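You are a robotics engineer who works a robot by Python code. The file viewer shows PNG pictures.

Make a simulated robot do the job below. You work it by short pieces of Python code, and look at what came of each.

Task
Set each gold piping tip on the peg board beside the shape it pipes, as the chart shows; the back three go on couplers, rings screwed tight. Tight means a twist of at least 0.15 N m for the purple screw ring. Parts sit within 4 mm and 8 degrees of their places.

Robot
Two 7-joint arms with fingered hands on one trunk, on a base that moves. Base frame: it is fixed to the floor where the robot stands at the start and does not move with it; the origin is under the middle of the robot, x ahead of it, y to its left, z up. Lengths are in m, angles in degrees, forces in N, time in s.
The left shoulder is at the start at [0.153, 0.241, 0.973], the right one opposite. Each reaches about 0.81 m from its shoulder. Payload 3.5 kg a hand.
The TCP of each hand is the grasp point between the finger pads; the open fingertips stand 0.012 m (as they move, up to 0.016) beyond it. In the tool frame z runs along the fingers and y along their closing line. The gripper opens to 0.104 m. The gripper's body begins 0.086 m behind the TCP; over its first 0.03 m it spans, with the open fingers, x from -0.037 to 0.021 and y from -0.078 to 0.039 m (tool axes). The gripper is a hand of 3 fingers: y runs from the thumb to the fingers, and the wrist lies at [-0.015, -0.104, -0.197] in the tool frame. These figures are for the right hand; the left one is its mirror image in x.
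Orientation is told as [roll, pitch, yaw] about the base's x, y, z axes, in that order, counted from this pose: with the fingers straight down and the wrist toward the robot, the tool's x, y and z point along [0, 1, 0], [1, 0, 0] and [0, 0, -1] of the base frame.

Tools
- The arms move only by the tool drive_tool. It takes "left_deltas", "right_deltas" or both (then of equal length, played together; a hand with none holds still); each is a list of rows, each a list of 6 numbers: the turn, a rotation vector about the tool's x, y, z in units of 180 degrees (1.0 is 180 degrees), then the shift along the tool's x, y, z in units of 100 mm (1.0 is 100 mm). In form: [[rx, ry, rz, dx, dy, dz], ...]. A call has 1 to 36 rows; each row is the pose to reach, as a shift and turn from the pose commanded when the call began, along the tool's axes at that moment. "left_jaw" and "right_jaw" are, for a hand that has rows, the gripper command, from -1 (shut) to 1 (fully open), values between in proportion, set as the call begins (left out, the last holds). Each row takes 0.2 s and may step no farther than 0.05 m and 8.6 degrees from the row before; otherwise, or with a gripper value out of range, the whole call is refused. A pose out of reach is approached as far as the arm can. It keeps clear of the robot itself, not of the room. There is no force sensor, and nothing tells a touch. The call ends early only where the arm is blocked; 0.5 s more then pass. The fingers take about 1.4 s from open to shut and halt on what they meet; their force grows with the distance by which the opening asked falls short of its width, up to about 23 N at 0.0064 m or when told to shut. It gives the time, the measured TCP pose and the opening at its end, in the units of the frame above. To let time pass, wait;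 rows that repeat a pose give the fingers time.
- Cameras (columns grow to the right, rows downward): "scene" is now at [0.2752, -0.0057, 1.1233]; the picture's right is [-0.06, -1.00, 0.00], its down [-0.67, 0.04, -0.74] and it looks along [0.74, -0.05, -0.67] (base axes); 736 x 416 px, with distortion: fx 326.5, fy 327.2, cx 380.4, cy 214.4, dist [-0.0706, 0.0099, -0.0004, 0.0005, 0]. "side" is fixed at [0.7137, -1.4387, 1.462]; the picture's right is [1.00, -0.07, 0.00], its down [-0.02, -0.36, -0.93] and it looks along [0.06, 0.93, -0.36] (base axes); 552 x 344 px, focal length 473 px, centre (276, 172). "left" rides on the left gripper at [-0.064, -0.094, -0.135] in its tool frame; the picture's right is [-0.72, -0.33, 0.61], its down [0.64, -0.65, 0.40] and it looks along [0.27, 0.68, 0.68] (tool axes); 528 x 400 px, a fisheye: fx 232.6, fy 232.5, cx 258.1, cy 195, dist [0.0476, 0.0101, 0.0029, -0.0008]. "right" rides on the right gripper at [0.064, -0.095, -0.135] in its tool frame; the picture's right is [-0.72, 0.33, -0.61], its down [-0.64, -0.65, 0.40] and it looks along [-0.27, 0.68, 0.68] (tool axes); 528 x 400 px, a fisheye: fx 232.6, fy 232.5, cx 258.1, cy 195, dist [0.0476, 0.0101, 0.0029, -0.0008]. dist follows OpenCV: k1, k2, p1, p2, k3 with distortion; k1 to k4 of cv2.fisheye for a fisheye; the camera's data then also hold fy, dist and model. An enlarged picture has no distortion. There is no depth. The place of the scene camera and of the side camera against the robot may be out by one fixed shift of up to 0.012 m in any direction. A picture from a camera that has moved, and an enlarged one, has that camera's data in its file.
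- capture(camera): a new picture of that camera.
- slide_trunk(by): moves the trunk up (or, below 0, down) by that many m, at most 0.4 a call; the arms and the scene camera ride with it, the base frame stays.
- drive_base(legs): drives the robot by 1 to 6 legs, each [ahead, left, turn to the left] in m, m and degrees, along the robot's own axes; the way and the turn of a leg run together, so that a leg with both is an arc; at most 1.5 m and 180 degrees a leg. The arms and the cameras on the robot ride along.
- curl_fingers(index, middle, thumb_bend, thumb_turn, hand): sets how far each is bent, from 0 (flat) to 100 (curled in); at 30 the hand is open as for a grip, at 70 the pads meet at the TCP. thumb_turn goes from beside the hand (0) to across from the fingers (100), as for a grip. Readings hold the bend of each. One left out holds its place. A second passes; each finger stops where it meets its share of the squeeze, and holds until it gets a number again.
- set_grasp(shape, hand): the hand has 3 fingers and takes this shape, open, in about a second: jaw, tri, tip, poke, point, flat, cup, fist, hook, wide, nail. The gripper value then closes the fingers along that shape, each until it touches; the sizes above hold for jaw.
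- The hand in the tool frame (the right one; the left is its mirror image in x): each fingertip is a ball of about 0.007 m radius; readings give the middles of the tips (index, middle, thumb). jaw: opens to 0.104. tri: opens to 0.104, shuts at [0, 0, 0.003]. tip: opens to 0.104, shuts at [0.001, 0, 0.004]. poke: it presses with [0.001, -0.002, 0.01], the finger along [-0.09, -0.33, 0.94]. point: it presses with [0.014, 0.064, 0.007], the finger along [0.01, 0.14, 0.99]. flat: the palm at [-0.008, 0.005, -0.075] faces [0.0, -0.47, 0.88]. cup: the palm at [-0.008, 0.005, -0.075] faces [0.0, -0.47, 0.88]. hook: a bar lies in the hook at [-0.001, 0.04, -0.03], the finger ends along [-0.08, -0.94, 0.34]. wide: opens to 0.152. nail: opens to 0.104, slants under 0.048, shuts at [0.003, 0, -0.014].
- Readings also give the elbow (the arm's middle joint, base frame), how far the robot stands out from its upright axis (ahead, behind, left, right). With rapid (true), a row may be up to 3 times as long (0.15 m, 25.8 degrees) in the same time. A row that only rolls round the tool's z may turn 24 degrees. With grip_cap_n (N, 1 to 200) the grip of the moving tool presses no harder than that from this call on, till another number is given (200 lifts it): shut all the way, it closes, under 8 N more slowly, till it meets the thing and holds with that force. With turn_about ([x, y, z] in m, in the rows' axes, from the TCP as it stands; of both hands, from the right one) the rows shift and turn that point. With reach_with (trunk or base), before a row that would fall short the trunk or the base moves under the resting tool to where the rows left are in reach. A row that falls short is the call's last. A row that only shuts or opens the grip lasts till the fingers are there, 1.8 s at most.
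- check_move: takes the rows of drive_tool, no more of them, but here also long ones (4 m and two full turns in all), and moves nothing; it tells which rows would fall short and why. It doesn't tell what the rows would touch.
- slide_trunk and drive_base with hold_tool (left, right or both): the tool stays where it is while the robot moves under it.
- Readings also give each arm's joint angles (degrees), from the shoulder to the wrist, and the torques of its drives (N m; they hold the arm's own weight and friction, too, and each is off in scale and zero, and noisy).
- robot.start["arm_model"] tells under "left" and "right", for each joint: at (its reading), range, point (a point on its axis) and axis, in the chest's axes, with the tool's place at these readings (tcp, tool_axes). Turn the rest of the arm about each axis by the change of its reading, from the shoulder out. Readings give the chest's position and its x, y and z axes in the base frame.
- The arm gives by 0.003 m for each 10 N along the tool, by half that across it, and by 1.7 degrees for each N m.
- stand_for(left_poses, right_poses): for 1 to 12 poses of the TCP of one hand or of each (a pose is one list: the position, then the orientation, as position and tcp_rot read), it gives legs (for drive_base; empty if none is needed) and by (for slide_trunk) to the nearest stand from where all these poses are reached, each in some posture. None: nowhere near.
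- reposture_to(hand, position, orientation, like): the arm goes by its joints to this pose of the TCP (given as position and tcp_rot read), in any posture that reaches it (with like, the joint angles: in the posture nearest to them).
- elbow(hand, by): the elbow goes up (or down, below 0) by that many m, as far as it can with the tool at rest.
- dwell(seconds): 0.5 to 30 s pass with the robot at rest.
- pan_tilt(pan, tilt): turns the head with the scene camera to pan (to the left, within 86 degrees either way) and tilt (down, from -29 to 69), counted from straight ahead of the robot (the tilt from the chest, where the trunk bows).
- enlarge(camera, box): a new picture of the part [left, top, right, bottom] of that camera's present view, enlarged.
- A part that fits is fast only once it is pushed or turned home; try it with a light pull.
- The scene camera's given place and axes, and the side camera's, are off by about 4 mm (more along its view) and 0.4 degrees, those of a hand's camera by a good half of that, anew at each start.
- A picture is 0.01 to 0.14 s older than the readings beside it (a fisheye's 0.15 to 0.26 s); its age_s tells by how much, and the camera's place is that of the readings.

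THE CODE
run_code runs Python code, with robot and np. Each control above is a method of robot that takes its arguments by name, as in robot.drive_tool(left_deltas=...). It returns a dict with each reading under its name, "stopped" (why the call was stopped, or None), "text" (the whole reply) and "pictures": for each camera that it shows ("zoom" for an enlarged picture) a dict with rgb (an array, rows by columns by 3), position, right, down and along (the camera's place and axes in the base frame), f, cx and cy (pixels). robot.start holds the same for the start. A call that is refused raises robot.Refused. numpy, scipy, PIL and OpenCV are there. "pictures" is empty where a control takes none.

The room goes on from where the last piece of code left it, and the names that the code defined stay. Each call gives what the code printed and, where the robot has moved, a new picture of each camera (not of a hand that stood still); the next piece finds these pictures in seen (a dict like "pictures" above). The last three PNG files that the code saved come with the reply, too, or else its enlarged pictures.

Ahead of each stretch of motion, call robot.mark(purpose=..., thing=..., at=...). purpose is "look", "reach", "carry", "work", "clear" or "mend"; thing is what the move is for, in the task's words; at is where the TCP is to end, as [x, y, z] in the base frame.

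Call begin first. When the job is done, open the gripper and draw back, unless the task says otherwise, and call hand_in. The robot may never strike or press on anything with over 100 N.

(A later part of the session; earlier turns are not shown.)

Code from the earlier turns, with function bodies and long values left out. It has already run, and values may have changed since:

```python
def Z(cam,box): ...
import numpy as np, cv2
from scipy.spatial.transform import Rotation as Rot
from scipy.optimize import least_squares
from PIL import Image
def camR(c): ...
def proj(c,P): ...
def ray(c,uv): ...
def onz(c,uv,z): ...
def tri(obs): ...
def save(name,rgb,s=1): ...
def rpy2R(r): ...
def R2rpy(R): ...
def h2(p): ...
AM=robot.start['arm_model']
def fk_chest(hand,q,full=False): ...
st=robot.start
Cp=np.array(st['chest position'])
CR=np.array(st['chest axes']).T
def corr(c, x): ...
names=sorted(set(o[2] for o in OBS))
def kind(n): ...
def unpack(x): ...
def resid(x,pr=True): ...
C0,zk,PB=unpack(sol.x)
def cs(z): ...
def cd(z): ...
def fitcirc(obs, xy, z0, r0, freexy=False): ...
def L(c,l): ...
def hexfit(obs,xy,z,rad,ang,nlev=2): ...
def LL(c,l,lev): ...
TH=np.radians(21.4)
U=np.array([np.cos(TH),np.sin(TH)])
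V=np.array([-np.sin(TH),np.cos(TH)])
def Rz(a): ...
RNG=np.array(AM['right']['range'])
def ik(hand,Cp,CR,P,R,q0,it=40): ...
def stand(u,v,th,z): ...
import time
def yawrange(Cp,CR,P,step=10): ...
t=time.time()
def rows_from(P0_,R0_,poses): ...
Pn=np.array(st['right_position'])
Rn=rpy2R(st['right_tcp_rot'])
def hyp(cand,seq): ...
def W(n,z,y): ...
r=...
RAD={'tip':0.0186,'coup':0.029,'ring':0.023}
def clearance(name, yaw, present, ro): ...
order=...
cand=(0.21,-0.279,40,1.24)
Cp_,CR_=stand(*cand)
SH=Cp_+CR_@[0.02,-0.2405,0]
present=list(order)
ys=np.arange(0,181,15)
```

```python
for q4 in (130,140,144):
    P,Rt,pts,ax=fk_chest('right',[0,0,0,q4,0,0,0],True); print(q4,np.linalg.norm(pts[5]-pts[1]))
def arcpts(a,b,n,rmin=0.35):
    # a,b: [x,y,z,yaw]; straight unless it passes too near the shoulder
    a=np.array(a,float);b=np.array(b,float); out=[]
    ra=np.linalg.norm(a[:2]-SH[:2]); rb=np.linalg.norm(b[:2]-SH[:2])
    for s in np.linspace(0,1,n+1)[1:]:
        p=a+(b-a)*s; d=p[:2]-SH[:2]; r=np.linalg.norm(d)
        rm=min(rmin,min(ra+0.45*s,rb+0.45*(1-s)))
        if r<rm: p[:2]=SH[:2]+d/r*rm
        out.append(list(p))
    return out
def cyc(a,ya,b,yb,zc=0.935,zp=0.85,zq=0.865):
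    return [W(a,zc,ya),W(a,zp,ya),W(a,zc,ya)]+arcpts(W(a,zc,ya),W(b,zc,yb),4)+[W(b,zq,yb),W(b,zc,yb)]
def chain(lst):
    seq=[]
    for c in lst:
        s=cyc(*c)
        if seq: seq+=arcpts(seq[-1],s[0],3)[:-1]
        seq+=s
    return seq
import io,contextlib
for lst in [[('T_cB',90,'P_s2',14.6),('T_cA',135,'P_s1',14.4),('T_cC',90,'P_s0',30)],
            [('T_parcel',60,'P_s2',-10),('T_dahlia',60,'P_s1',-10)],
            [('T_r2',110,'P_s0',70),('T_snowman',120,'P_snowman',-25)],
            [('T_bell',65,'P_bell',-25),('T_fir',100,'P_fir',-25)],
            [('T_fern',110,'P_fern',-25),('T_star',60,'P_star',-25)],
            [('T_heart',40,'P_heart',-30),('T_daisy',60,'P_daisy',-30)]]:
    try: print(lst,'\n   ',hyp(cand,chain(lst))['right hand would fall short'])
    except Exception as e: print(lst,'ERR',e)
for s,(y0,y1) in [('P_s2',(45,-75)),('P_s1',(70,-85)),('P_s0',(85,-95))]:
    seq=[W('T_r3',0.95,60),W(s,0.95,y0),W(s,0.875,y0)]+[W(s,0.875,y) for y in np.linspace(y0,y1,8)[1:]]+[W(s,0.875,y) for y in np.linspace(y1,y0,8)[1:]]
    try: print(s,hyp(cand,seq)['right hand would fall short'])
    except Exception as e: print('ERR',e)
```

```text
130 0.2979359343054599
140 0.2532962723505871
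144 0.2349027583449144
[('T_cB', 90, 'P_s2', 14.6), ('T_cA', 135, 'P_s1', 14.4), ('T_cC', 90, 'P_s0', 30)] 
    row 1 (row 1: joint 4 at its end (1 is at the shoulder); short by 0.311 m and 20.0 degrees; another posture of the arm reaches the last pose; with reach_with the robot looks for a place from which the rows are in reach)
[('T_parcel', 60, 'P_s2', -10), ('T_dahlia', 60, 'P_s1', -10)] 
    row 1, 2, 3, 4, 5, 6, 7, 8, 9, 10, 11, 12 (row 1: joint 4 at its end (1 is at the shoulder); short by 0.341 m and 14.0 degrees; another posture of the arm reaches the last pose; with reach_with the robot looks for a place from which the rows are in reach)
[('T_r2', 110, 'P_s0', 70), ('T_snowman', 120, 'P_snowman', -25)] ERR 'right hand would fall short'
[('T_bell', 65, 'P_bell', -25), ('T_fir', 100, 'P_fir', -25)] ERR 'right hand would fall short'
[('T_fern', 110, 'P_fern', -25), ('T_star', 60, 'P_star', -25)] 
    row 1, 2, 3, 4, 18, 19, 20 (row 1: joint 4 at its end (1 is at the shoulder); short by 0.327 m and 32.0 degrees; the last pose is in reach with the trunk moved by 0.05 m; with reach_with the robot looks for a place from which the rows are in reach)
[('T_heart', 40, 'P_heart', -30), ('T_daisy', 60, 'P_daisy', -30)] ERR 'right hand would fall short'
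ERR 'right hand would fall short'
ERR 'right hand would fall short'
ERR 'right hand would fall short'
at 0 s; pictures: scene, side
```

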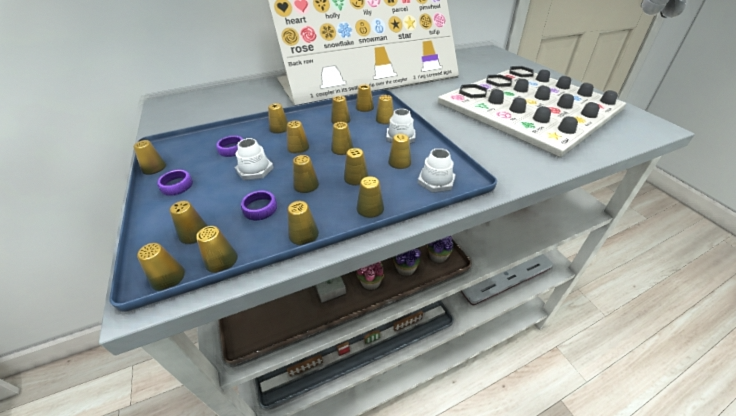

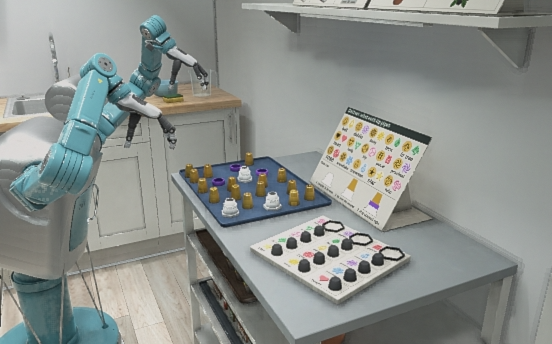

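```python
cand=(0.205,-0.272,40,1.25)
Cp_,CR_=stand(*cand); SH=Cp_+CR_@[0.02,-0.2405,0]; print(Cp_,SH)
entry=[[0.76,0.10,1.15,65],[0.76,0.08,1.0,70]]
for lst in [[('T_cB',90,'P_s2',14.6),('T_cA',135,'P_s1',14.4),('T_cC',90,'P_s0',30)],
            [('T_parcel',60,'P_s2',-10),('T_dahlia',60,'P_s1',-10)],
            [('T_r2',110,'P_s0',70),('T_snowman',120,'P_snowman',-25)],
            [('T_bell',65,'P_bell',-25),('T_fir',100,'P_fir',-35)],
            [('T_fern',110,'P_fern',-25),('T_star',60,'P_star',-55)],
            [('T_heart',40,'P_heart',-30),('T_daisy',60,'P_daisy',-30)]]:
    try: print(lst,'\n   ',hyp(cand,(entry+chain(lst))[:36])['text'].split('\n')[0])
    except Exception as e: print(lst,'ERR',e)
for s,(y0,y1) in [('P_s2',(45,-75)),('P_s1',(70,-85)),('P_s0',(85,-95))]:
    seq=entry+[W(s,0.95,y0),W(s,0.875,y0)]+[W(s,0.875,y) for y in np.linspace(y0,y1,8)[1:]]+[W(s,0.875,y) for y in np.linspace(y1,y0,8)[1:]]
    try: print(s,hyp(cand,seq)['text'].split('\n')[0])
    except Exception as e: print('ERR',e)
```

```text
[ 0.2901 -0.1784  1.25  ] [ 0.5108 -0.276   1.25  ]
[('T_cB', 90, 'P_s2', 14.6), ('T_cA', 135, 'P_s1', 14.4), ('T_cC', 90, 'P_s0', 30)] ERR row 32 goes too far
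[('T_parcel', 60, 'P_s2', -10), ('T_dahlia', 60, 'P_s1', -10)] 
    every row is in reach
[('T_r2', 110, 'P_s0', 70), ('T_snowman', 120, 'P_snowman', -25)] 
    every row is in reach
[('T_bell', 65, 'P_bell', -25), ('T_fir', 100, 'P_fir', -35)] 
    every row is in reach
[('T_fern', 110, 'P_fern', -25), ('T_star', 60, 'P_star', -55)] 
    every row is in reach
[('T_heart', 40, 'P_heart', -30), ('T_daisy', 60, 'P_daisy', -30)] 
    every row is in reach
P_s2 right hand would fall short: row 11, 12 (row 11: joint 1, 3 at its end (1 is at the shoulder); short by 0.002 m and 19.0 degrees; another posture of the arm reaches the last pose; with reach_with the robot looks for a place from which the rows are in reach)
P_s1 every row is in reach
P_s0 every row is in reach
at 0 s; pictures: scene, side
```

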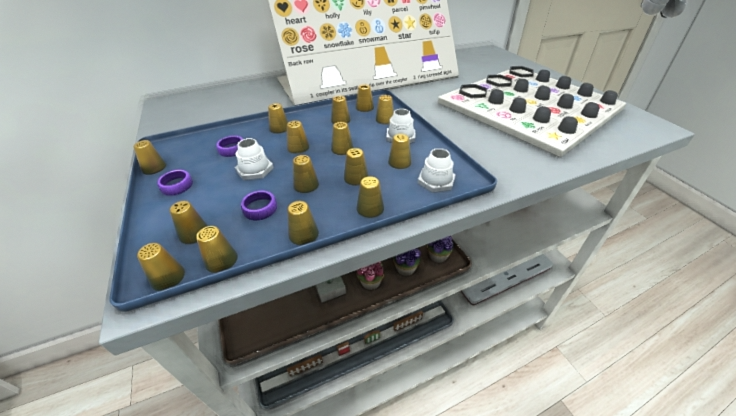

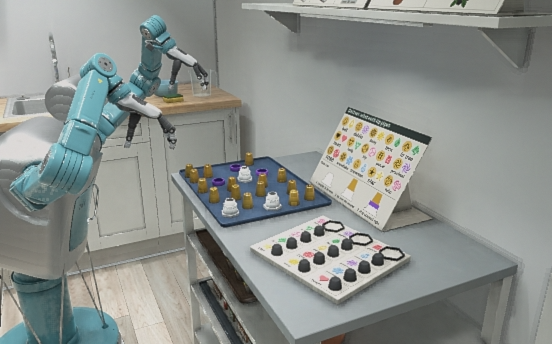

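```python
def brief(r):
    print('t',r['t'],'stopped',r['stopped'],'pos',r['right_position'],'rot',r['right_tcp_rot'],'open',r['right_opening'],'elbow',r['right_elbow'],'\n q',r['right_joint angles'],'tq',r['right_joint torques'],'\n tips',r['right_fingertips'],'chest',r['chest position'],'base',r['robot x, y, heading'])
robot.mark(purpose='reach',thing='couplers and tips on the tray',at=[0.71,0.12,1.36])
r=robot.slide_trunk(by=0.27); print(r['text'])
th=np.radians(61.4); Vm=np.array([[np.sin(th),-(1-np.cos(th))],[1-np.cos(th),np.sin(th)]])/th
al=np.linalg.solve(Vm,Cp_[:2]); print(al)
if r['stopped'] is None:
    r=robot.drive_base(legs=[[float(al[0]),float(al[1]),61.4]]); print(r['text'])
```

```text
t: 3.9
left_position: [0.5215, 0.2246, 1.4226]
left_tcp_rot: [0.0, 0.2, 0.0]
left_opening: 0.1037
left_shape: jaw
left_bend: [30.0, 30.0, 30.0, 97.0]
left_fingertips: [[-0.0062, 0.0583, 0.0028], [0.0109, 0.0586, 0.0038], [0.0003, -0.059, 0.0015]]
left_joint angles: [123.9, 25.8, -53.9, 64.4, 67.4, -115.0, 31.1]
left_joint torques: [12.74, -1.45, 3.0, -0.62, -0.36, 0.69, 0.06]
left_elbow: [0.2964, 0.3482, 1.3948]
right_position: [0.4637, -0.2253, 1.3574]
right_tcp_rot: [0.0, 0.2, 0.1]
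right_opening: 0.1037
right_shape: jaw
right_bend: [30.0, 30.0, 30.0, 97.0]
right_fingertips: [[0.006, 0.0581, 0.0028], [-0.0114, 0.0594, 0.0038], [-0.0003, -0.059, 0.0024]]
right_joint angles: [116.9, 39.8, -55.5, 95.3, 79.4, -115.1, 49.5]
right_joint torques: [8.43, -2.31, 3.3, -0.77, -0.42, 0.44, -0.02]
right_elbow: [0.2802, -0.4166, 1.3497]
trunk travel left (down, up): [-0.345, 0.409]
robot x, y, heading: [0.0011, -0.0005, 0.1]
stands out: [0.597, 0.24, 0.428, 0.493]
chest position: [0.035, -0.0003, 1.2474]
chest axes: [[0.9954, 0.0, -0.0961], [0.0, 1.0, 0.0001], [0.0961, -0.0001, 0.9954]]
head pan, tilt: [-3.5, 42.4]
[ 0.1662 -0.3165]
t: 7.2
left_position: [0.3419, 0.3867, 1.4237]
left_tcp_rot: [-0.1, 0.1, 61.1]
left_opening: 0.1037
left_shape: jaw
left_bend: [30.0, 30.0, 30.0, 97.0]
left_fingertips: [[-0.0062, 0.0583, 0.0028], [0.0109, 0.0586, 0.0038], [0.0003, -0.059, 0.0015]]
left_joint angles: [123.9, 25.8, -53.9, 64.4, 67.4, -115.0, 31.1]
left_joint torques: [12.62, -1.54, 3.14, -0.48, -0.31, 0.65, 0.08]
left_elbow: [0.1232, 0.2486, 1.397]
right_position: [0.7103, 0.1196, 1.3566]
right_tcp_rot: [0.0, 0.0, 61.3]
right_opening: 0.1037
right_shape: jaw
right_bend: [30.0, 30.0, 30.0, 97.0]
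right_fingertips: [[0.006, 0.0581, 0.0028], [-0.0114, 0.0594, 0.0038], [-0.0003, -0.059, 0.0024]]
right_joint angles: [117.0, 39.8, -55.4, 95.2, 79.5, -115.1, 49.5]
right_joint torques: [8.08, -1.31, 3.15, -0.39, -0.45, 0.51, 0.0]
right_elbow: [0.7864, -0.1346, 1.3518]
trunk travel left (down, up): [-0.342, 0.412]
robot x, y, heading: [0.2914, -0.1799, 61.4]
stands out: [0.596, 0.24, 0.428, 0.492]
chest position: [0.3057, -0.1475, 1.2478]
chest axes: [[0.4786, 0.8728, -0.0959], [-0.8768, 0.4808, -0.0003], [0.0459, 0.0842, 0.9954]]
head pan, tilt: [-3.5, 42.4]
at 7 s; pictures: scene, right, left, side
```

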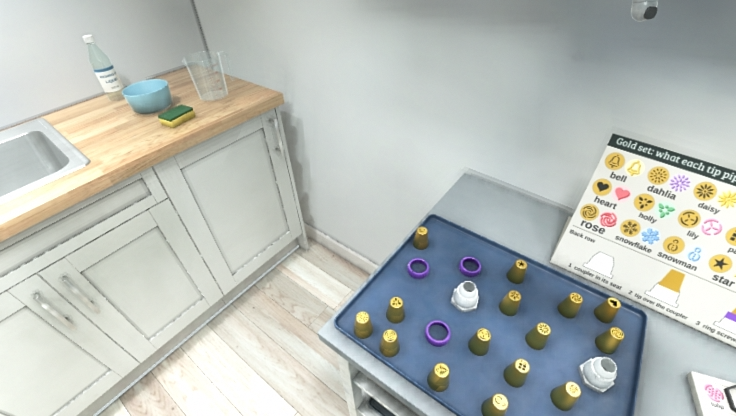

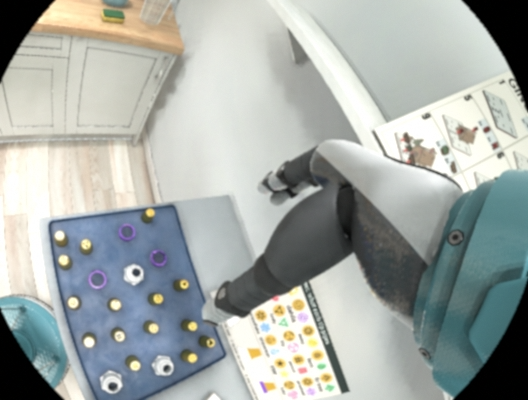

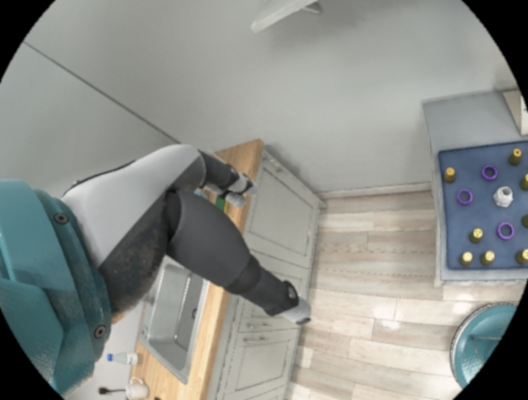

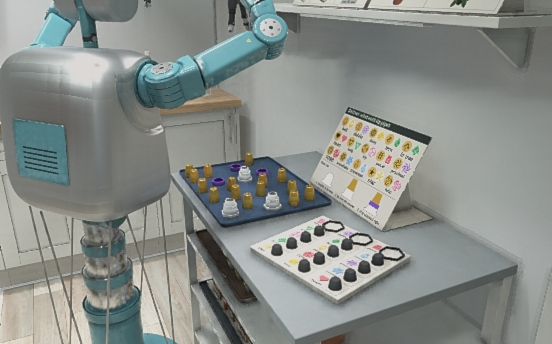

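```python
ST=r
Cp=np.array(r['chest position']); CR=np.array(r['chest axes']).T; SH=Cp+CR@[0.02,-0.2405,0]; print(SH)
robot.mark(purpose='look',thing='tray and peg board',at=r['right_position'])
r=robot.pan_tilt(pan=-52,tilt=46); brief(r); print(r['pictures'].keys())
```

```text
[ 0.5261 -0.2457  1.246 ]
t 8.7 stopped None pos [0.7111, 0.1198, 1.3571] rot [0.0, 0.1, 61.3] open 0.1037 elbow [0.7864, -0.1346, 1.3518] 
 q [117.0, 39.8, -55.4, 95.2, 79.5, -115.1, 49.5] tq [8.12, -2.04, 3.25, -0.54, -0.41, 0.51, -0.05] 
 tips [[0.006, 0.0581, 0.0028], [-0.0114, 0.0594, 0.0038], [-0.0003, -0.059, 0.0024]] chest [0.307, -0.1499, 1.2473] base [0.2918, -0.18, 61.4]
dict_keys([])
at 9 s; pictures: scene, side
```

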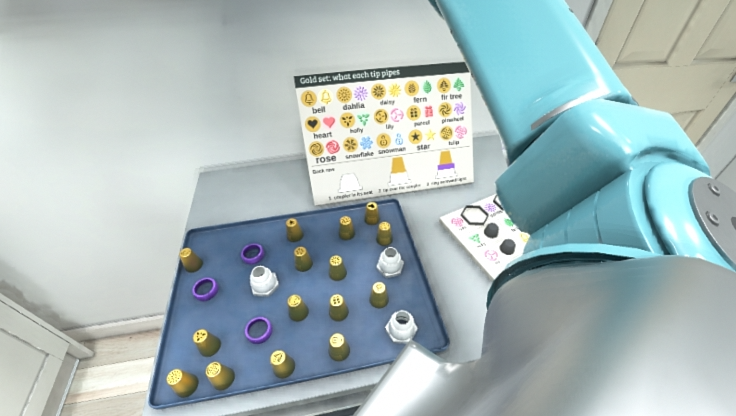

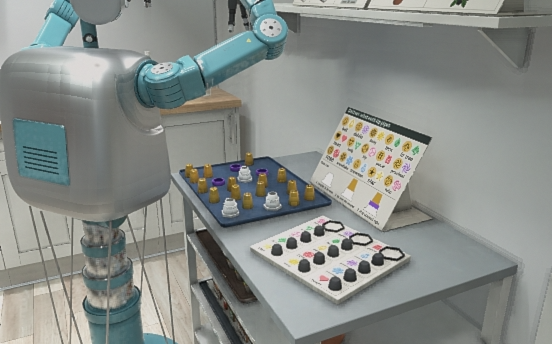

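```python
from scipy.ndimage import map_coordinates, gaussian_filter
from scipy.spatial import ConvexHull
ZT=0.826; ZB=0.8395
PROF={'tip':[(0,0.0186),(0.0425,0.01235),(0.0442,0.0110)],
      'peg':[(0,0.0160),(0.0175,0.0133),(0.022,0.010)],
      'ring':[(0,0.0226),(0.011,0.0226),(0.015,0.0215)]}
def circ(r,z,n=72):
    a=np.arange(n)*2*np.pi/n; return np.c_[r*np.cos(a),r*np.sin(a),np.full(n,z)]
def hexv(r,z):
    a=np.arange(6)*np.pi/3; return np.c_[r*np.cos(a),r*np.sin(a),np.full(6,z)]
def silh(cam,prof,P,R=np.eye(3),step=6):
    # outline of a convex solid of revolution: local 3D sample points + image normals (outward)
    Lp=np.vstack([circ(r,z,90) for z,r in prof]); uv=proj(cam,Lp@R.T+P); h=ConvexHull(uv).vertices
    pts=[];nr=[];acc=0
    for i,j in zip(h,np.roll(h,-1)):
        d=uv[j]-uv[i]; l=np.linalg.norm(d); n=np.array([d[1],-d[0]])/l
        while acc<l:
            s=acc/l; pts.append(Lp[i]*(1-s)+Lp[j]*s); nr.append(n); acc+=step
        acc-=l
    return np.array(pts),np.array(nr)
def curve(cam,Lp,P,R,closed=True):
    uv=proj(cam,Lp@R.T+P); d=np.roll(uv,-1,0)-np.roll(uv,1,0); n=np.c_[d[:,1],-d[:,0]]; n/=np.linalg.norm(n,axis=1)[:,None]
    c=uv.mean(0); n*=np.sign(((uv-c)*n).sum(1))[:,None]; return Lp,n
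def feat(rgb,what):
    a=rgb.astype(float); R_,G_,B_=a[...,0],a[...,1],a[...,2]; s=R_+G_+B_+30
    if what=='gold': f=((R_+G_)/2-B_)/s*3
    elif what=='purple': f=((R_+B_)/2-G_)/s*4
    elif what=='dark': f=-(s/765)*1.5
    elif what=='bright': f=(s/765)*1.5
    elif what=='red': f=R_/255*1.5
    return gaussian_filter(f,0.8)
def search(F,uv,nr,w,thr=0.02):
    t=np.arange(-w,w+.01,0.25); X=uv[:,None,:]+nr[:,None,:]*t[None,:,None]
    v=map_coordinates(F,[X[...,1],X[...,0]],order=1,mode='nearest'); g=-(v[:,8:]-v[:,:-8])/2; tt=t[4:-4]
    k=g.argmax(1); gm=g.max(1); ok=(gm>thr)&(k>0)&(k<len(tt)-1)
    ok&=(uv[:,0]>w)&(uv[:,1]>w)&(uv[:,0]<F.shape[1]-w)&(uv[:,1]<F.shape[0]-w)
    return uv+nr*tt[k][:,None],ok
def draw(cam,items,s=2):
    im=np.array(Image.fromarray(cam['rgb']).resize((cam['rgb'].shape[1]*s,cam['rgb'].shape[0]*s),Image.LANCZOS))
    for pts,col in items:
        uv=pts if pts.shape[1]==2 else proj(cam,pts)
        for u in uv:
            u=(u+.5)*s-.5
            if abs(u).max()<1e4: cv2.circle(im,(int(round(u[0]*4)),int(round(u[1]*4))),4,col,-1,cv2.LINE_AA,2)
    return im
def wire(k,P,R=np.eye(3),cam=None):
    def hx(r,z):
        v=hexv(r,z); return np.vstack([v[i]+(v[(i+1)%6]-v[i])*s for i in range(6) for s in np.linspace(0,1,9)[:-1]])
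    if k in PROF: Lp=np.vstack([silh(cam,PROF[k],P,R,5)[0],circ(PROF[k][-1][1],PROF[k][-1][0],24)])
    elif k=='coup': Lp=np.vstack([hx(.0289,0),hx(.0289,.008),circ(.0201,.033,40),circ(.0117,.048,30)])
    elif k=='seat': Lp=np.vstack([hx(.0327,.0072),hx(.0297,.0072),hx(.0327,0)])
    return Lp@R.T+P
OBJ={n[2:]:np.r_[PB[n][:2],ZT] for n in names if n[0]=='T'}
PEG={n[2:]:np.r_[PB[n][:2],ZB] for n in names if n[0]=='P'}
HEX={'cA':38.0,'cB':52.8,'cC':36.8}; SEATA=37.4
def K(n): return kind('T_'+n)
def overlay(cam,objs=None,pegs=None,s=2):
    it=[]
    for n in (OBJ if objs is None else objs): it.append((wire(K(n),OBJ[n],Rz(HEX.get(n,0)),cam),(255,0,0)))
    for n in (PEG if pegs is None else pegs): it.append((wire(kind('P_'+n),PEG[n],Rz(SEATA),cam),(255,0,0)))
    return draw(cam,it,s)
zA=Z('scene',[150,190,450,410]); save('a.png',overlay(corr(zA,C0['scene']),pegs=[]))
zB=Z('right',[80,260,225,400]); save('b.png',overlay(corr(zB,C0['right']),pegs=[]))
```

```text
at 9 s; pictures: a.png, b.png
```

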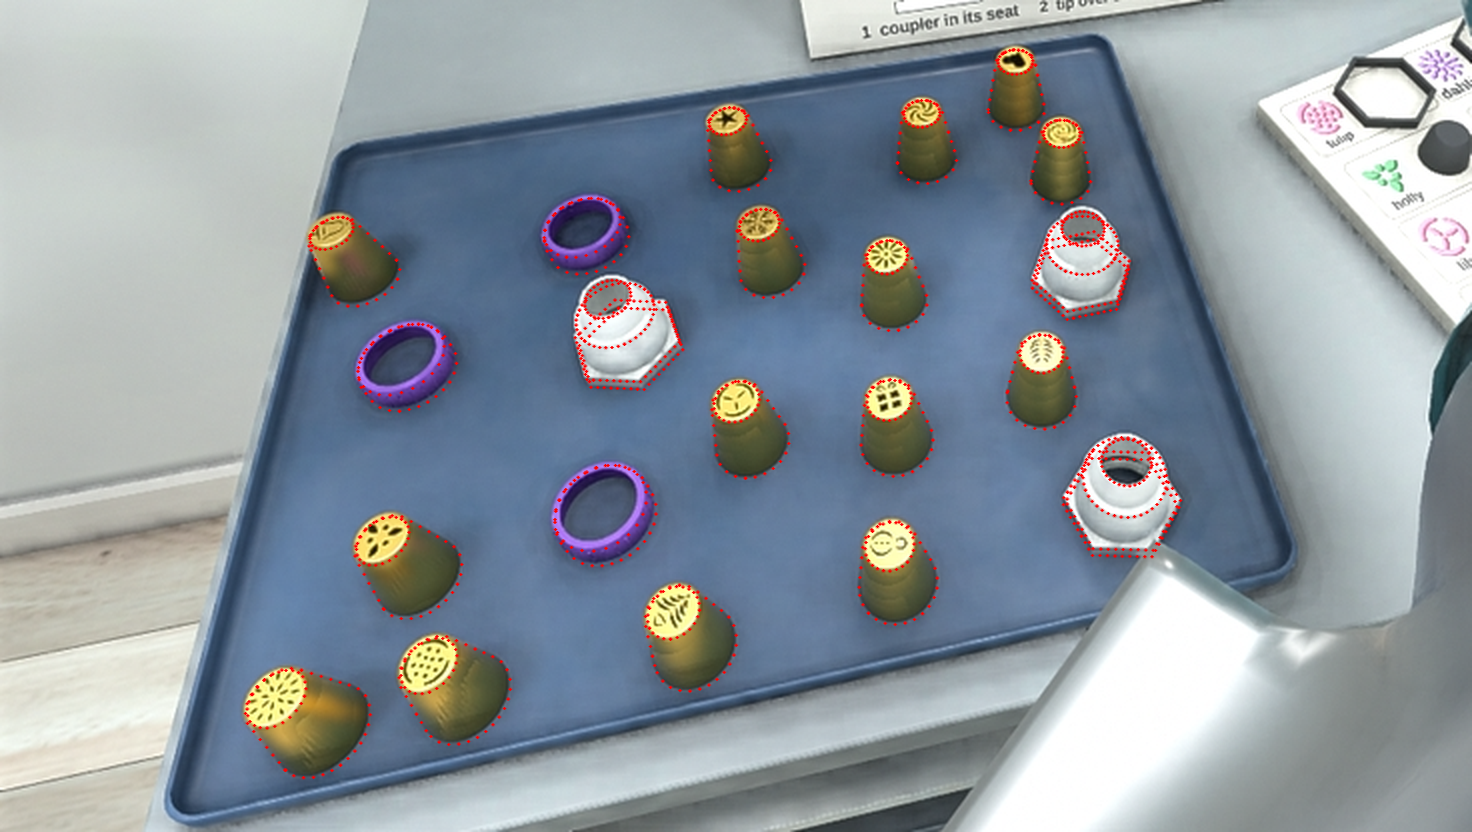

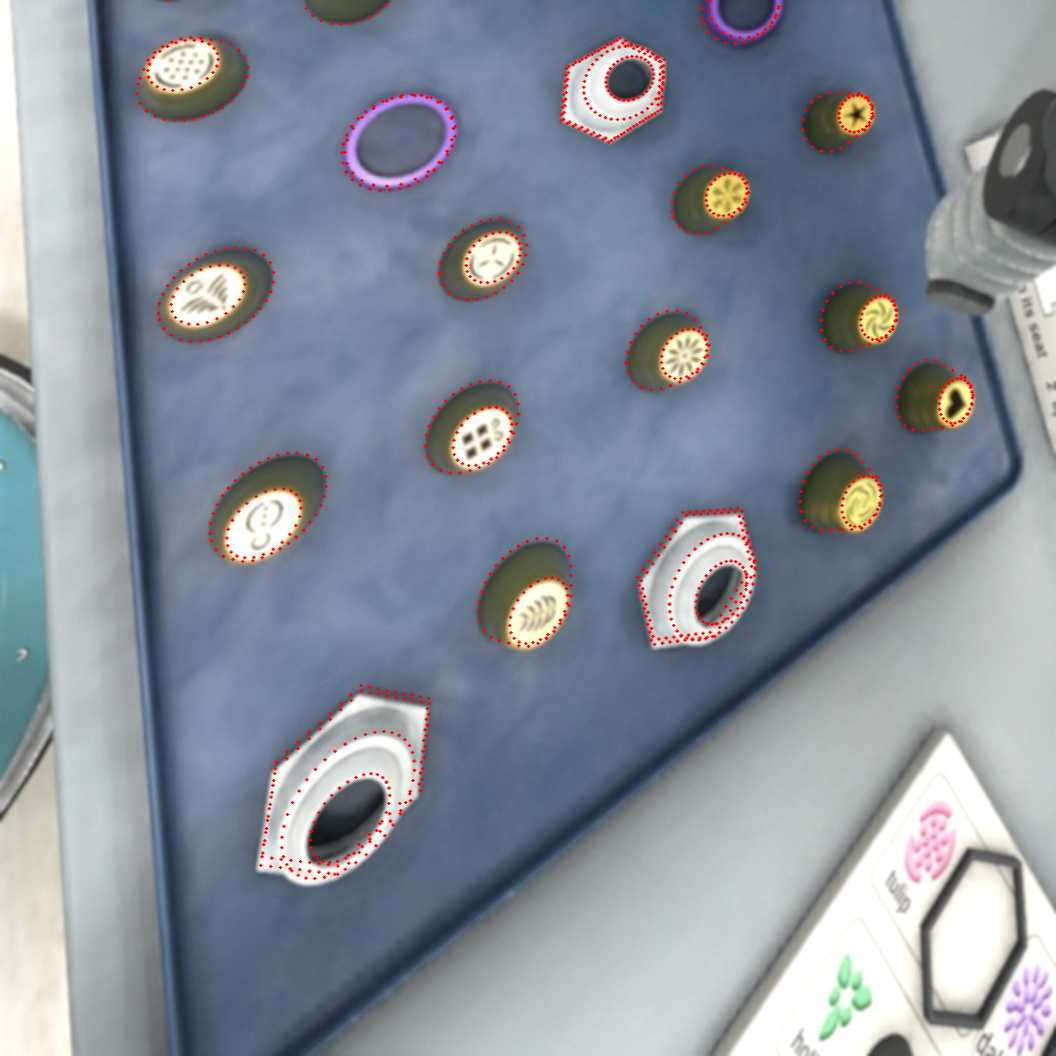

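```python
CMD=dict(P=np.array([0.7107,0.1197,1.357]),R=rpy2R([0,0.07,61.33]))
LOG=[]; LAST=r
def cur(): return np.r_[CMD['P'],R2rpy(CMD['R'])[2]]
def jawv(w): return float(np.clip(2*w/0.104-1,-1,1))
TILT=np.zeros(2)
def mkrows(path): return rows_from(CMD['P'],CMD['R'],[(np.array(p[:3],float),rpy2R([p[4] if len(p)>4 else 0,p[5] if len(p)>4 else 0,p[3]])) for p in path])
def go(path,jaw=None,cap=None,check=True,quiet=False):
    global LAST
    path=[list(map(float,p)) for p in path]
    rows=[[float(x) for x in row] for row in mkrows(path)]
    assert len(rows)<=36,len(rows)
    if check and len(rows)>3:
        c=robot.check_move(right_deltas=rows)
        if 'every row is in reach' not in c['text']: raise RuntimeError(c['text'])
    kw=dict(right_deltas=rows)
    if jaw is not None: kw['right_jaw']=jaw
    if cap is not None: kw['grip_cap_n']=cap
    r=robot.drive_tool(**kw); LAST=r
    p=path[-1]; CMD['P']=np.array(p[:3]); CMD['R']=rpy2R([p[4] if len(p)>4 else 0,p[5] if len(p)>4 else 0,p[3]])
    e=np.array(r['right_position'])-CMD['P']; er=np.degrees(Rot.from_matrix(rpy2R(r['right_tcp_rot'])@CMD['R'].T).as_rotvec())
    LOG.append((cur(),e,er,r))
    if not quiet: print('t',r['t'],'n',len(rows),'stop',r['stopped'],'cmd',np.round(cur(),4),'err mm',np.round(e*1000,1),'deg',np.round(er,2),'open',r['right_opening'],'elbow',r['right_elbow'],'q',np.round(r['right_joint angles']).astype(int))
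    if r['stopped']: print(r['text']); raise RuntimeError('stopped')
    return r
def timed(dense,vlim,wmax=39.,acc=0.45):
    D=np.array(dense); dp=np.linalg.norm(np.diff(D[:,:3],axis=0),axis=1); dy=np.abs(np.diff(D[:,3]))
    ds=np.maximum(np.maximum(dp,dy/wmax*0.225),1e-7); v=np.array(vlim,float).copy(); v[0]=min(v[0],0.02); v[-1]=min(v[-1],0.012)
    for i in range(1,len(v)): v[i]=min(v[i],np.sqrt(v[i-1]**2+2*acc*ds[i-1]))
    for i in range(len(v)-2,-1,-1): v[i]=min(v[i],np.sqrt(v[i+1]**2+2*acc*ds[i]))
    t=np.r_[0,np.cumsum(ds/((v[1:]+v[:-1])/2))]; n=int(np.ceil(t[-1]/0.2)); ts=np.linspace(0,t[-1],n+1)[1:]
    return np.c_[[np.interp(ts,t,D[:,k]) for k in range(4)]].T
def travel(b,za=None,zb=None,a=None,vend=0.05,slow=0.015,hump=0.022,rmin=0.36,vstart=0.07):
    # straight up to za, a rounded way across, straight down from zb to b
    a=cur() if a is None else np.array(a,float); b=np.array(b,float)
    za=a[2] if za is None else max(za,a[2]); zb=b[2] if zb is None else max(zb,b[2])
    pts=[np.r_[a[:2],z,a[3]] for z in np.linspace(a[2],za,25)[:-1]] if za>a[2]+1e-5 else []
    n=300; s=np.linspace(0,1,n); Lh=np.linalg.norm(b[:2]-a[:2]); rr=min(0.05,Lh/2.01)/max(Lh,1e-6)
    s=0.5-0.5*np.cos(np.pi*s)
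    ra=np.linalg.norm(a[:2]-SH[:2]); rb=np.linalg.norm(b[:2]-SH[:2])
    xy=a[:2]+np.outer(s,b[:2]-a[:2]); d=xy-SH[:2]; rl=np.linalg.norm(d,axis=1)
    rm=np.minimum(rmin,np.minimum(ra+0.5*s,rb+0.5*(1-s))); push=np.maximum(rm-rl,0)
    if push.max()>0:
        bump=np.sin(np.pi*s)**1.0; k=np.max(push[1:-1]/np.maximum(bump[1:-1],0.2)); xy=xy+d/rl[:,None]*(k*bump)[:,None]
    up=np.sqrt(np.clip(1-(1-np.minimum(s/rr,1))**2,0,1)); dn=np.sqrt(np.clip(1-(1-np.minimum((1-s)/rr,1))**2,0,1))
    sm=s*s*(3-2*s); z=za+(zb-za)*sm+hump*np.minimum(up,dn)
    pts+=list(np.c_[xy,z,a[3]+(b[3]-a[3])*s])
    if zb>b[2]+1e-5: pts+=[np.r_[b[:2],z,b[3]] for z in np.linspace(zb,b[2],40)[1:]]
    D=np.array(pts); v=np.full(len(D),0.225)
    db=np.linalg.norm(D[:,:3]-b[:3],axis=1); da=np.linalg.norm(D[:,:3]-a[:3],axis=1)
    v[np.linalg.norm(D[:,:2]-b[:2],axis=1)<0.02]=0.11; v[np.linalg.norm(D[:,:2]-a[:2],axis=1)<0.012]=0.13
    v[db<slow]=vend; v[da<0.012]=np.minimum(v[da<0.012],vstart)
    return timed(D,v)
def line(b,v=0.04,a=None):
    a=cur() if a is None else np.array(a,float); D=np.linspace(a,np.array(b,float),60); return timed(D,np.full(60,v))
GOFF=np.array([-0.0015,0.0003,0])
def tcp_for(xy,z,yaw,off=GOFF):
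    o=rpy2R([0,0,yaw])@off; return np.array([xy[0]-o[0],xy[1]-o[1],z,yaw])
tgt=tcp_for(OBJ['cB'],0.905,90)
p=travel(tgt,zb=0.95,hump=0,vend=0.08); print(len(p)); print(p)
robot.mark(purpose='reach',thing='coupler',at=list(map(float,tcp_for(OBJ['cB'],0.863,90)[:3])))
r=go(p,jaw=jawv(0.058)); brief(r)
```

```text
18
[[ 0.7197  0.1261  1.3559 62.1944]
 [ 0.7372  0.1374  1.3484 63.8106]
 [ 0.7652  0.1511  1.3243 66.3173]
 [ 0.7918  0.1582  1.2892 68.758 ]
 [ 0.8139  0.1579  1.2503 70.9498]
 [ 0.8317  0.1512  1.2098 72.992 ]
 [ 0.8452  0.1389  1.1689 74.9412]
 [ 0.8544  0.1216  1.1286 76.8348]
 [ 0.8591  0.0999  1.0898 78.7016]
 [ 0.8592  0.0742  1.0532 80.5686]
 [ 0.8545  0.045   1.0196 82.4644]
 [ 0.8447  0.0127  0.9902 84.4232]
 [ 0.8295 -0.0223  0.9668 86.487 ]
 [ 0.8119 -0.054   0.9537 88.3847]
 [ 0.7991 -0.0737  0.9502 89.6089]
 [ 0.7949 -0.0798  0.9355 90.    ]
 [ 0.7949 -0.0798  0.9158 90.    ]
 [ 0.7949 -0.0798  0.905  90.    ]]
t 12.7 n 18 stop None cmd [ 0.7949 -0.0798  0.905  90.    ] err mm [-1.2 -1.5  0.2] deg [0.1 0.1 0.1] open 0.058 elbow [0.7786, -0.4128, 1.2654] q [ 55 102 -87 125  75 -19  -1]
t 12.7 stopped None pos [0.7937, -0.0813, 0.9052] rot [0.1, -0.1, 90.1] open 0.058 elbow [0.7786, -0.4128, 1.2654] 
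 q [55.4, 101.5, -87.1, 124.7, 74.6, -18.8, -1.0] tq [2.77, 6.22, 3.63, 1.72, 0.03, 0.68, 0.02] 
 tips [[0.0053, 0.036, 0.0032], [-0.0105, 0.0355, 0.0044], [-0.0003, -0.0367, 0.003]] chest [0.3078, -0.1476, 1.2454] base [0.2917, -0.18, 61.4]
at 13 s; pictures: scene, right, side
```

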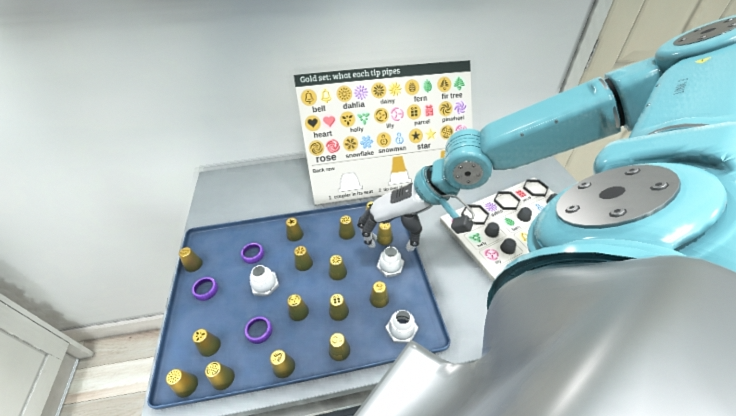

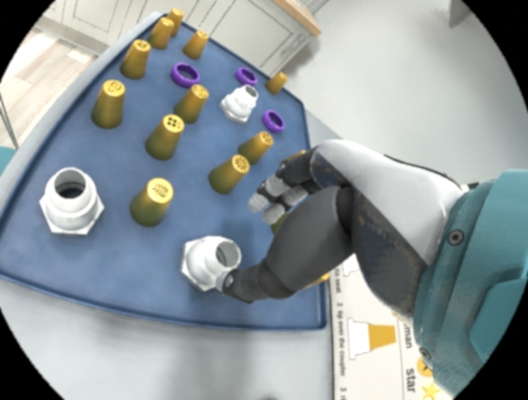

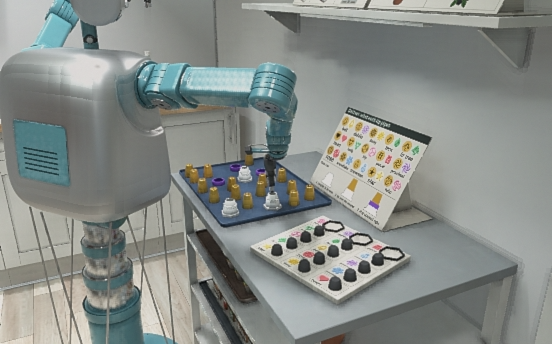

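```python
def boxat(camname,P,half,c=None):
    c=seen[camname] if c is None else c; u=proj(c,P)[0]
    H,W_=c['rgb'].shape[:2]; hx=half if camname in('right','left') else half*W_/H
    return [int(max(0,u[0]-hx)),int(max(0,u[1]-half)),int(min(W_,u[0]+hx)),int(min(H,u[1]+half))]
def tipsW(r=None,P=None,R=None):
    r=LAST if r is None else r
    P=CMD['P'] if P is None else P; R=CMD['R'] if R is None else R
    return np.array(r['right_fingertips'])@R.T+P
def ballpts(cam,c,rad=0.007):
    d=c-cam['position']; d/=np.linalg.norm(d); a=np.cross(d,[0.3,0.5,0.8]); a/=np.linalg.norm(a); b=np.cross(d,a)
    t=np.arange(28)*2*np.pi/28; return c+rad*(np.outer(np.cos(t),a)+np.outer(np.sin(t),b))
def view(camname,P,half,objs=[],pegs=[],fingers=True,s=2,extra=None):
    z=corr(Z(camname,boxat(camname,P,half)),C0[camname]); it=[]
    for n in objs: it.append((wire(K(n),OBJ[n],Rz(HEX.get(n,0)),z),(255,0,0)))
    for n in pegs: it.append((wire(kind('P_'+n),PEG[n],Rz(SEATA),z),(255,0,0)))
    if fingers:
        for c in tipsW(): it.append((ballpts(z,c),(0,255,0)))
    if extra: it+=extra(z)
    return z,draw(z,it,s)
Pm=np.r_[OBJ['cB'][:2],0.875]
zh,im=view('right',Pm,75,['cB','fern','daisy']); save('a.png',im)
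zs_,im=view('scene',Pm,38,['cB','fern']); save('b.png',im)
zd_,im=view('side',Pm,29,['cB','fern']); save('c.png',im)
```

```text
at 13 s; pictures: a.png, b.png, c.png
```

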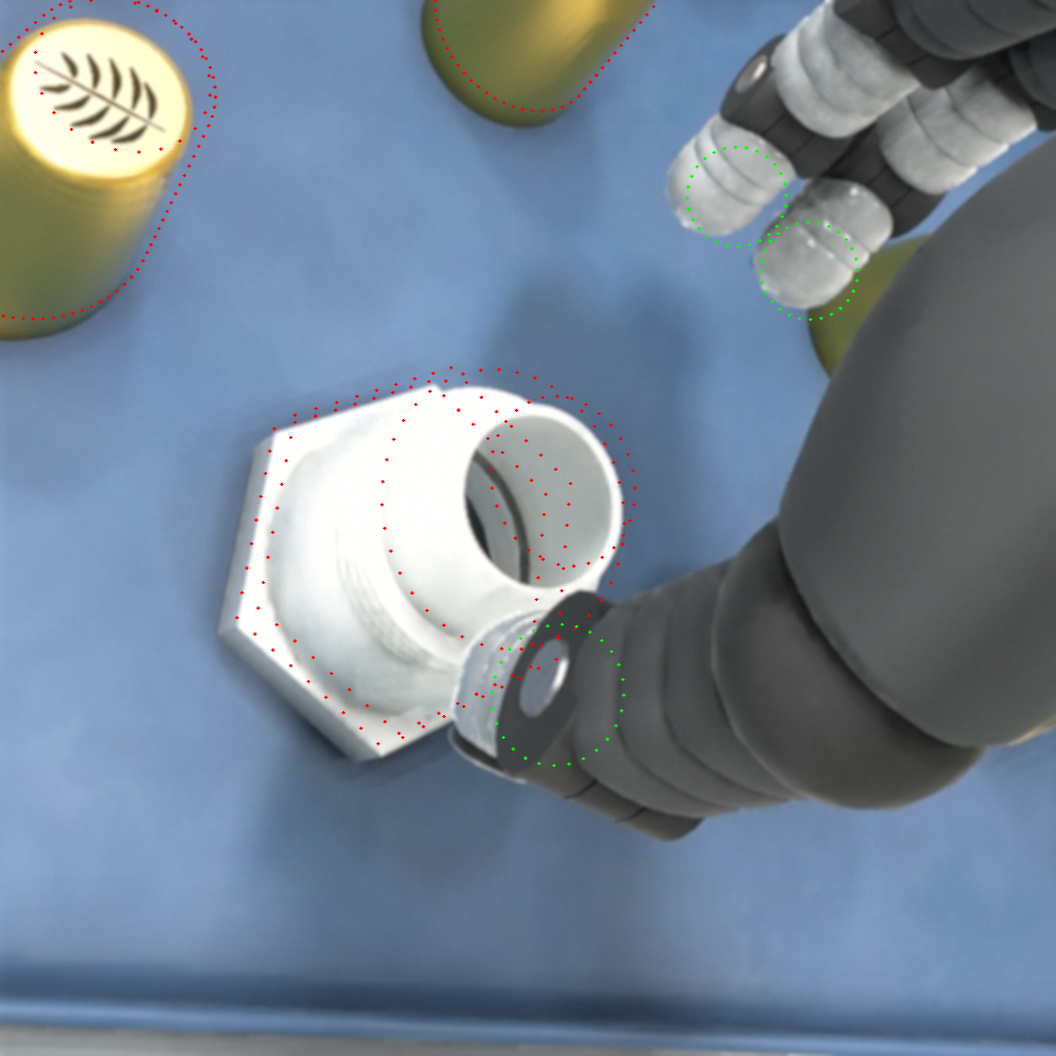

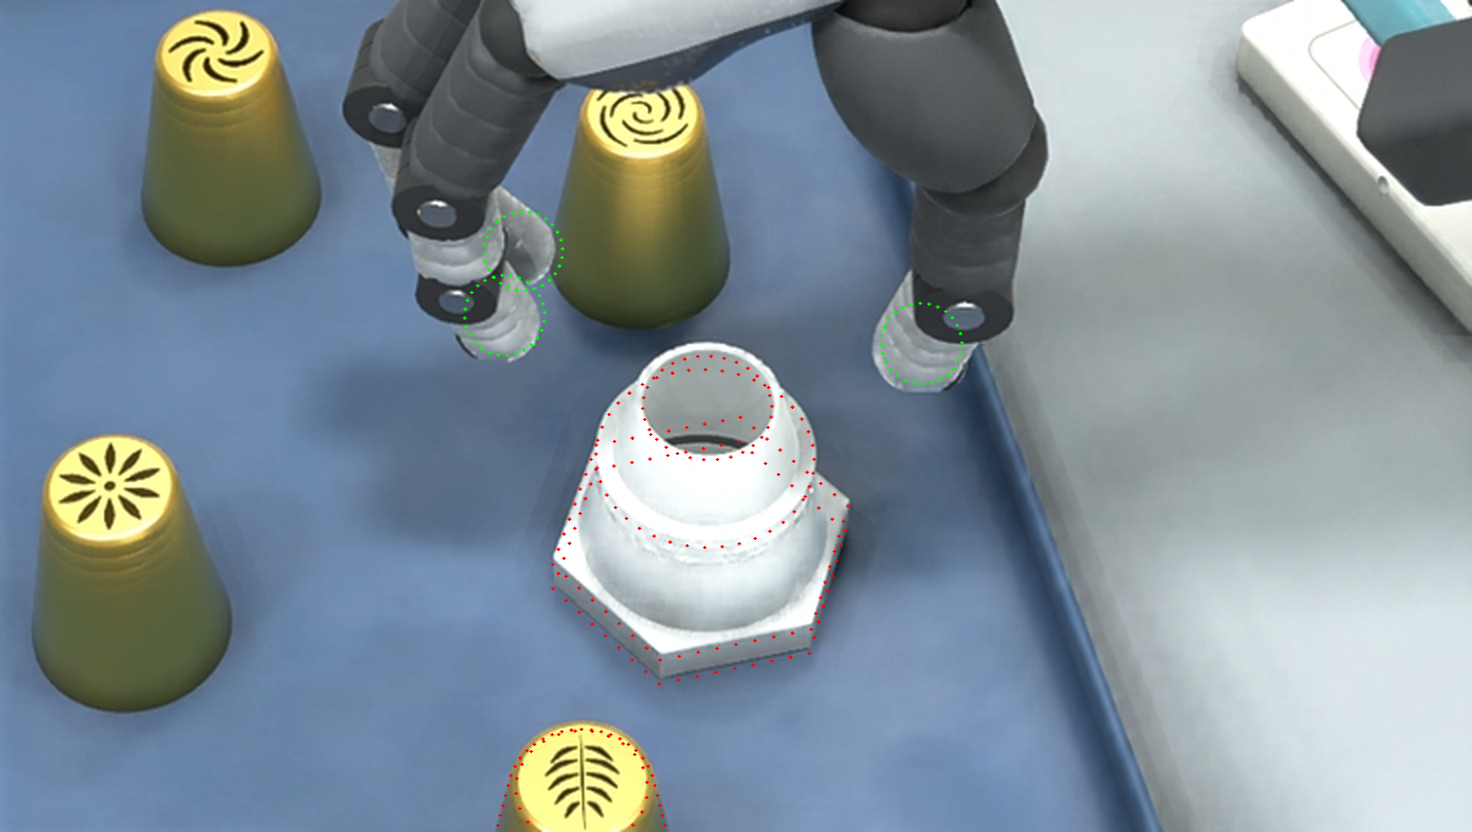

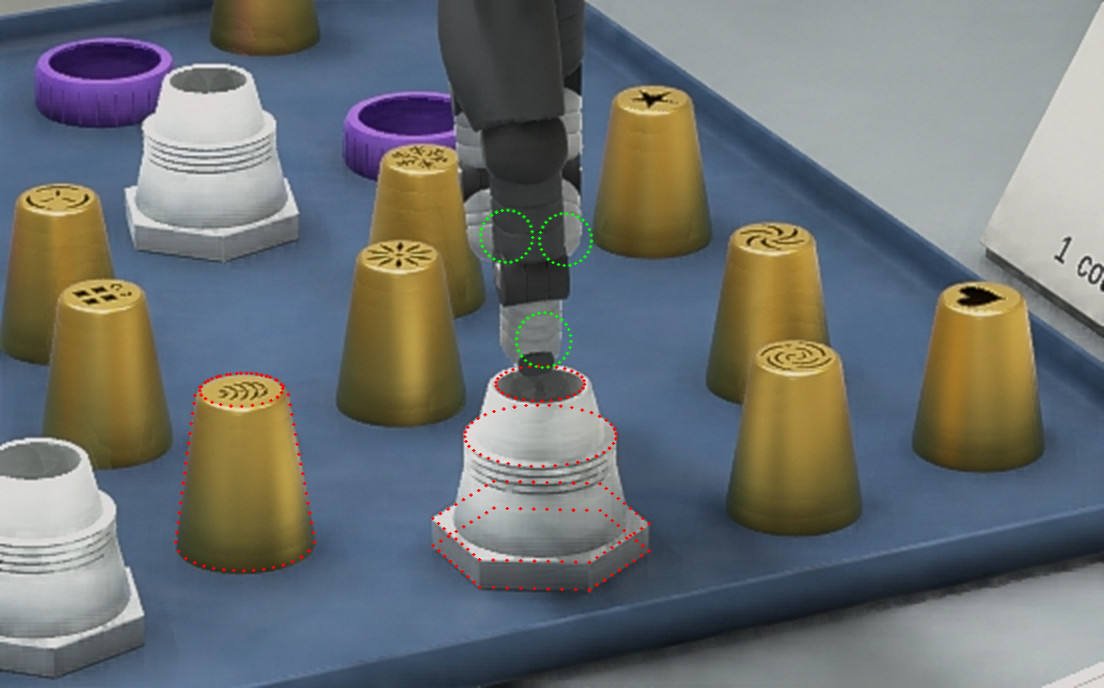

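```python
def dedupe_box(b,W_=528,H=400): return [int(max(0,b[0])),int(max(0,b[1])),int(min(W_,b[2])),int(min(H,b[3]))]
def edge_samples(cam,k,P,R,step=6):
    if k in('tip','ring','peg'): return silh(cam,PROF[k],P,R,step)
    if k=='seat':
        Lp=np.vstack([hexv(.0327,0),hexv(.0327,.0072)])
    elif k=='coup':
        Lp=np.vstack([hexv(.0289,0),hexv(.0289,.008),circ(.0201,.033),circ(.0131,.048)])
    uv=proj(cam,Lp@R.T+P); h=ConvexHull(uv).vertices; pts=[];nr=[]
    for i,j in zip(h,np.roll(h,-1)):
        d=uv[j]-uv[i]; l=np.linalg.norm(d); n=np.array([d[1],-d[0]])/l
        if i<12 and j<12:
            for s in np.arange(2,l-2,step/2)/l: pts.append(Lp[i]*(1-s)+Lp[j]*s); nr.append(n)
        elif i>=12 and j>=12 and l<25 and (i>=84)==(j>=84): pts.append(Lp[i]); nr.append(n)
    return np.array(pts),np.array(nr)
FEAT={'tip':'gold','ring':'purple','peg':'dark','seat':'dark','coup':'red'}
def getF(z,w):
    if '_F' not in z: z['_F']={}
    if w not in z['_F']: z['_F'][w]=feat(z['rgb'],w)
    return z['_F'][w]
def inview(z,P,m=0):
    q=(P-z['position'])@camR(z).T
    if q[2]<=0.02: return False
    u=proj(z,P)[0]; return m<u[0]<z['rgb'].shape[1]-m and m<u[1]<z['rgb'].shape[0]-m
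def fitcam(zs,items,ws=(14,7,3,2),prior=(1.0,0.005),x0=None,thr=0.03):
    # zs: zooms of one camera at one instant; items: (kind,P,R). returns correction x
    x=np.zeros(6) if x0 is None else np.array(x0)
    for w in ws:
        M=[]
        for z in zs:
            c=corr(z,x); A=[];T=[];N=[]
            for k,P,R in items:
                if not inview(c,P+[0,0,0.015]): continue
                Lp,nr=edge_samples(c,k,P,R); Wp=Lp@R.T+P; t,ok=search(getF(z,FEAT[k]),proj(c,Wp),nr,w+1,thr)
                A.append(Wp[ok]);T.append(t[ok]);N.append(nr[ok])
            if A: M.append((z,np.vstack(A),np.vstack(T),np.vstack(N)))
        def f(x): return np.concatenate([((proj(corr(z,x),A)-T)*N).sum(1) for z,A,T,N in M]+[x[:3]/np.radians(prior[0]),x[3:]/prior[1]])
        s=least_squares(f,x,x_scale=1e-3,loss='cauchy',f_scale=max(w/4,0.6)); x=s.x
    e=s.fun[:-6]; return x,len(e),float(np.median(np.abs(e)))
def items_now(objs=None,pegs=()):
    return [(K(n),OBJ[n],Rz(HEX.get(n,0))) for n in (OBJ if objs is None else objs)]+[(kind('P_'+n),PEG[n],Rz(SEATA)) for n in pegs]
hz=[Z('right',b) for b in ([30,150,190,270],[80,60,230,190],[170,60,300,200],[140,170,290,310])]
x,n,e=fitcam(hz,items_now(),x0=C0['right']); print(np.degrees(x[:3]),x[3:]*1000,n,e)
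CAMP=np.array([0.064,-0.095,-0.135])
def camintool(c): # camera pose in the commanded tool frame
    return CMD['R'].T@(c['position']-CMD['P']), camR(c)@CMD['R']
cc=corr(hz[0],x); print(camintool(cc)); print(camintool(hz[0]))
HE=[(CMD['P'].copy(),CMD['R'].copy(),cc['position'].copy(),camR(cc))]
Rt=rpy2R(LAST['right_tcp_rot']); print('nominal in measured tool',Rt.T@(hz[0]['position']-LAST['right_position']),camR(hz[0])@Rt)
save('a.png',overlay(corr(hz[3],x),pegs=[])); save('b.png',overlay(corr(hz[1],x),pegs=[]))
```

```text
[ 0.2939 -0.0919  0.2482] [ 2.9795 -1.6025  1.0977] 1291 0.5110473596732839
(array([ 0.0639, -0.0931, -0.1381]), array([[-0.7215,  0.3253, -0.6113],
       [-0.6406, -0.6488,  0.4108],
       [-0.263 ,  0.6879,  0.6765]]))
(array([ 0.0653, -0.0958, -0.1364]), array([[-0.7183,  0.327 , -0.6141],
       [-0.6423, -0.6509,  0.4046],
       [-0.2674,  0.6851,  0.6776]]))
nominal in measured tool [ 0.0645 -0.094  -0.1363] [[-0.7178  0.3269 -0.6148]
 [-0.6419 -0.6527  0.4024]
 [-0.2698  0.6835  0.6783]]
at 13 s; pictures: a.png, b.png
```

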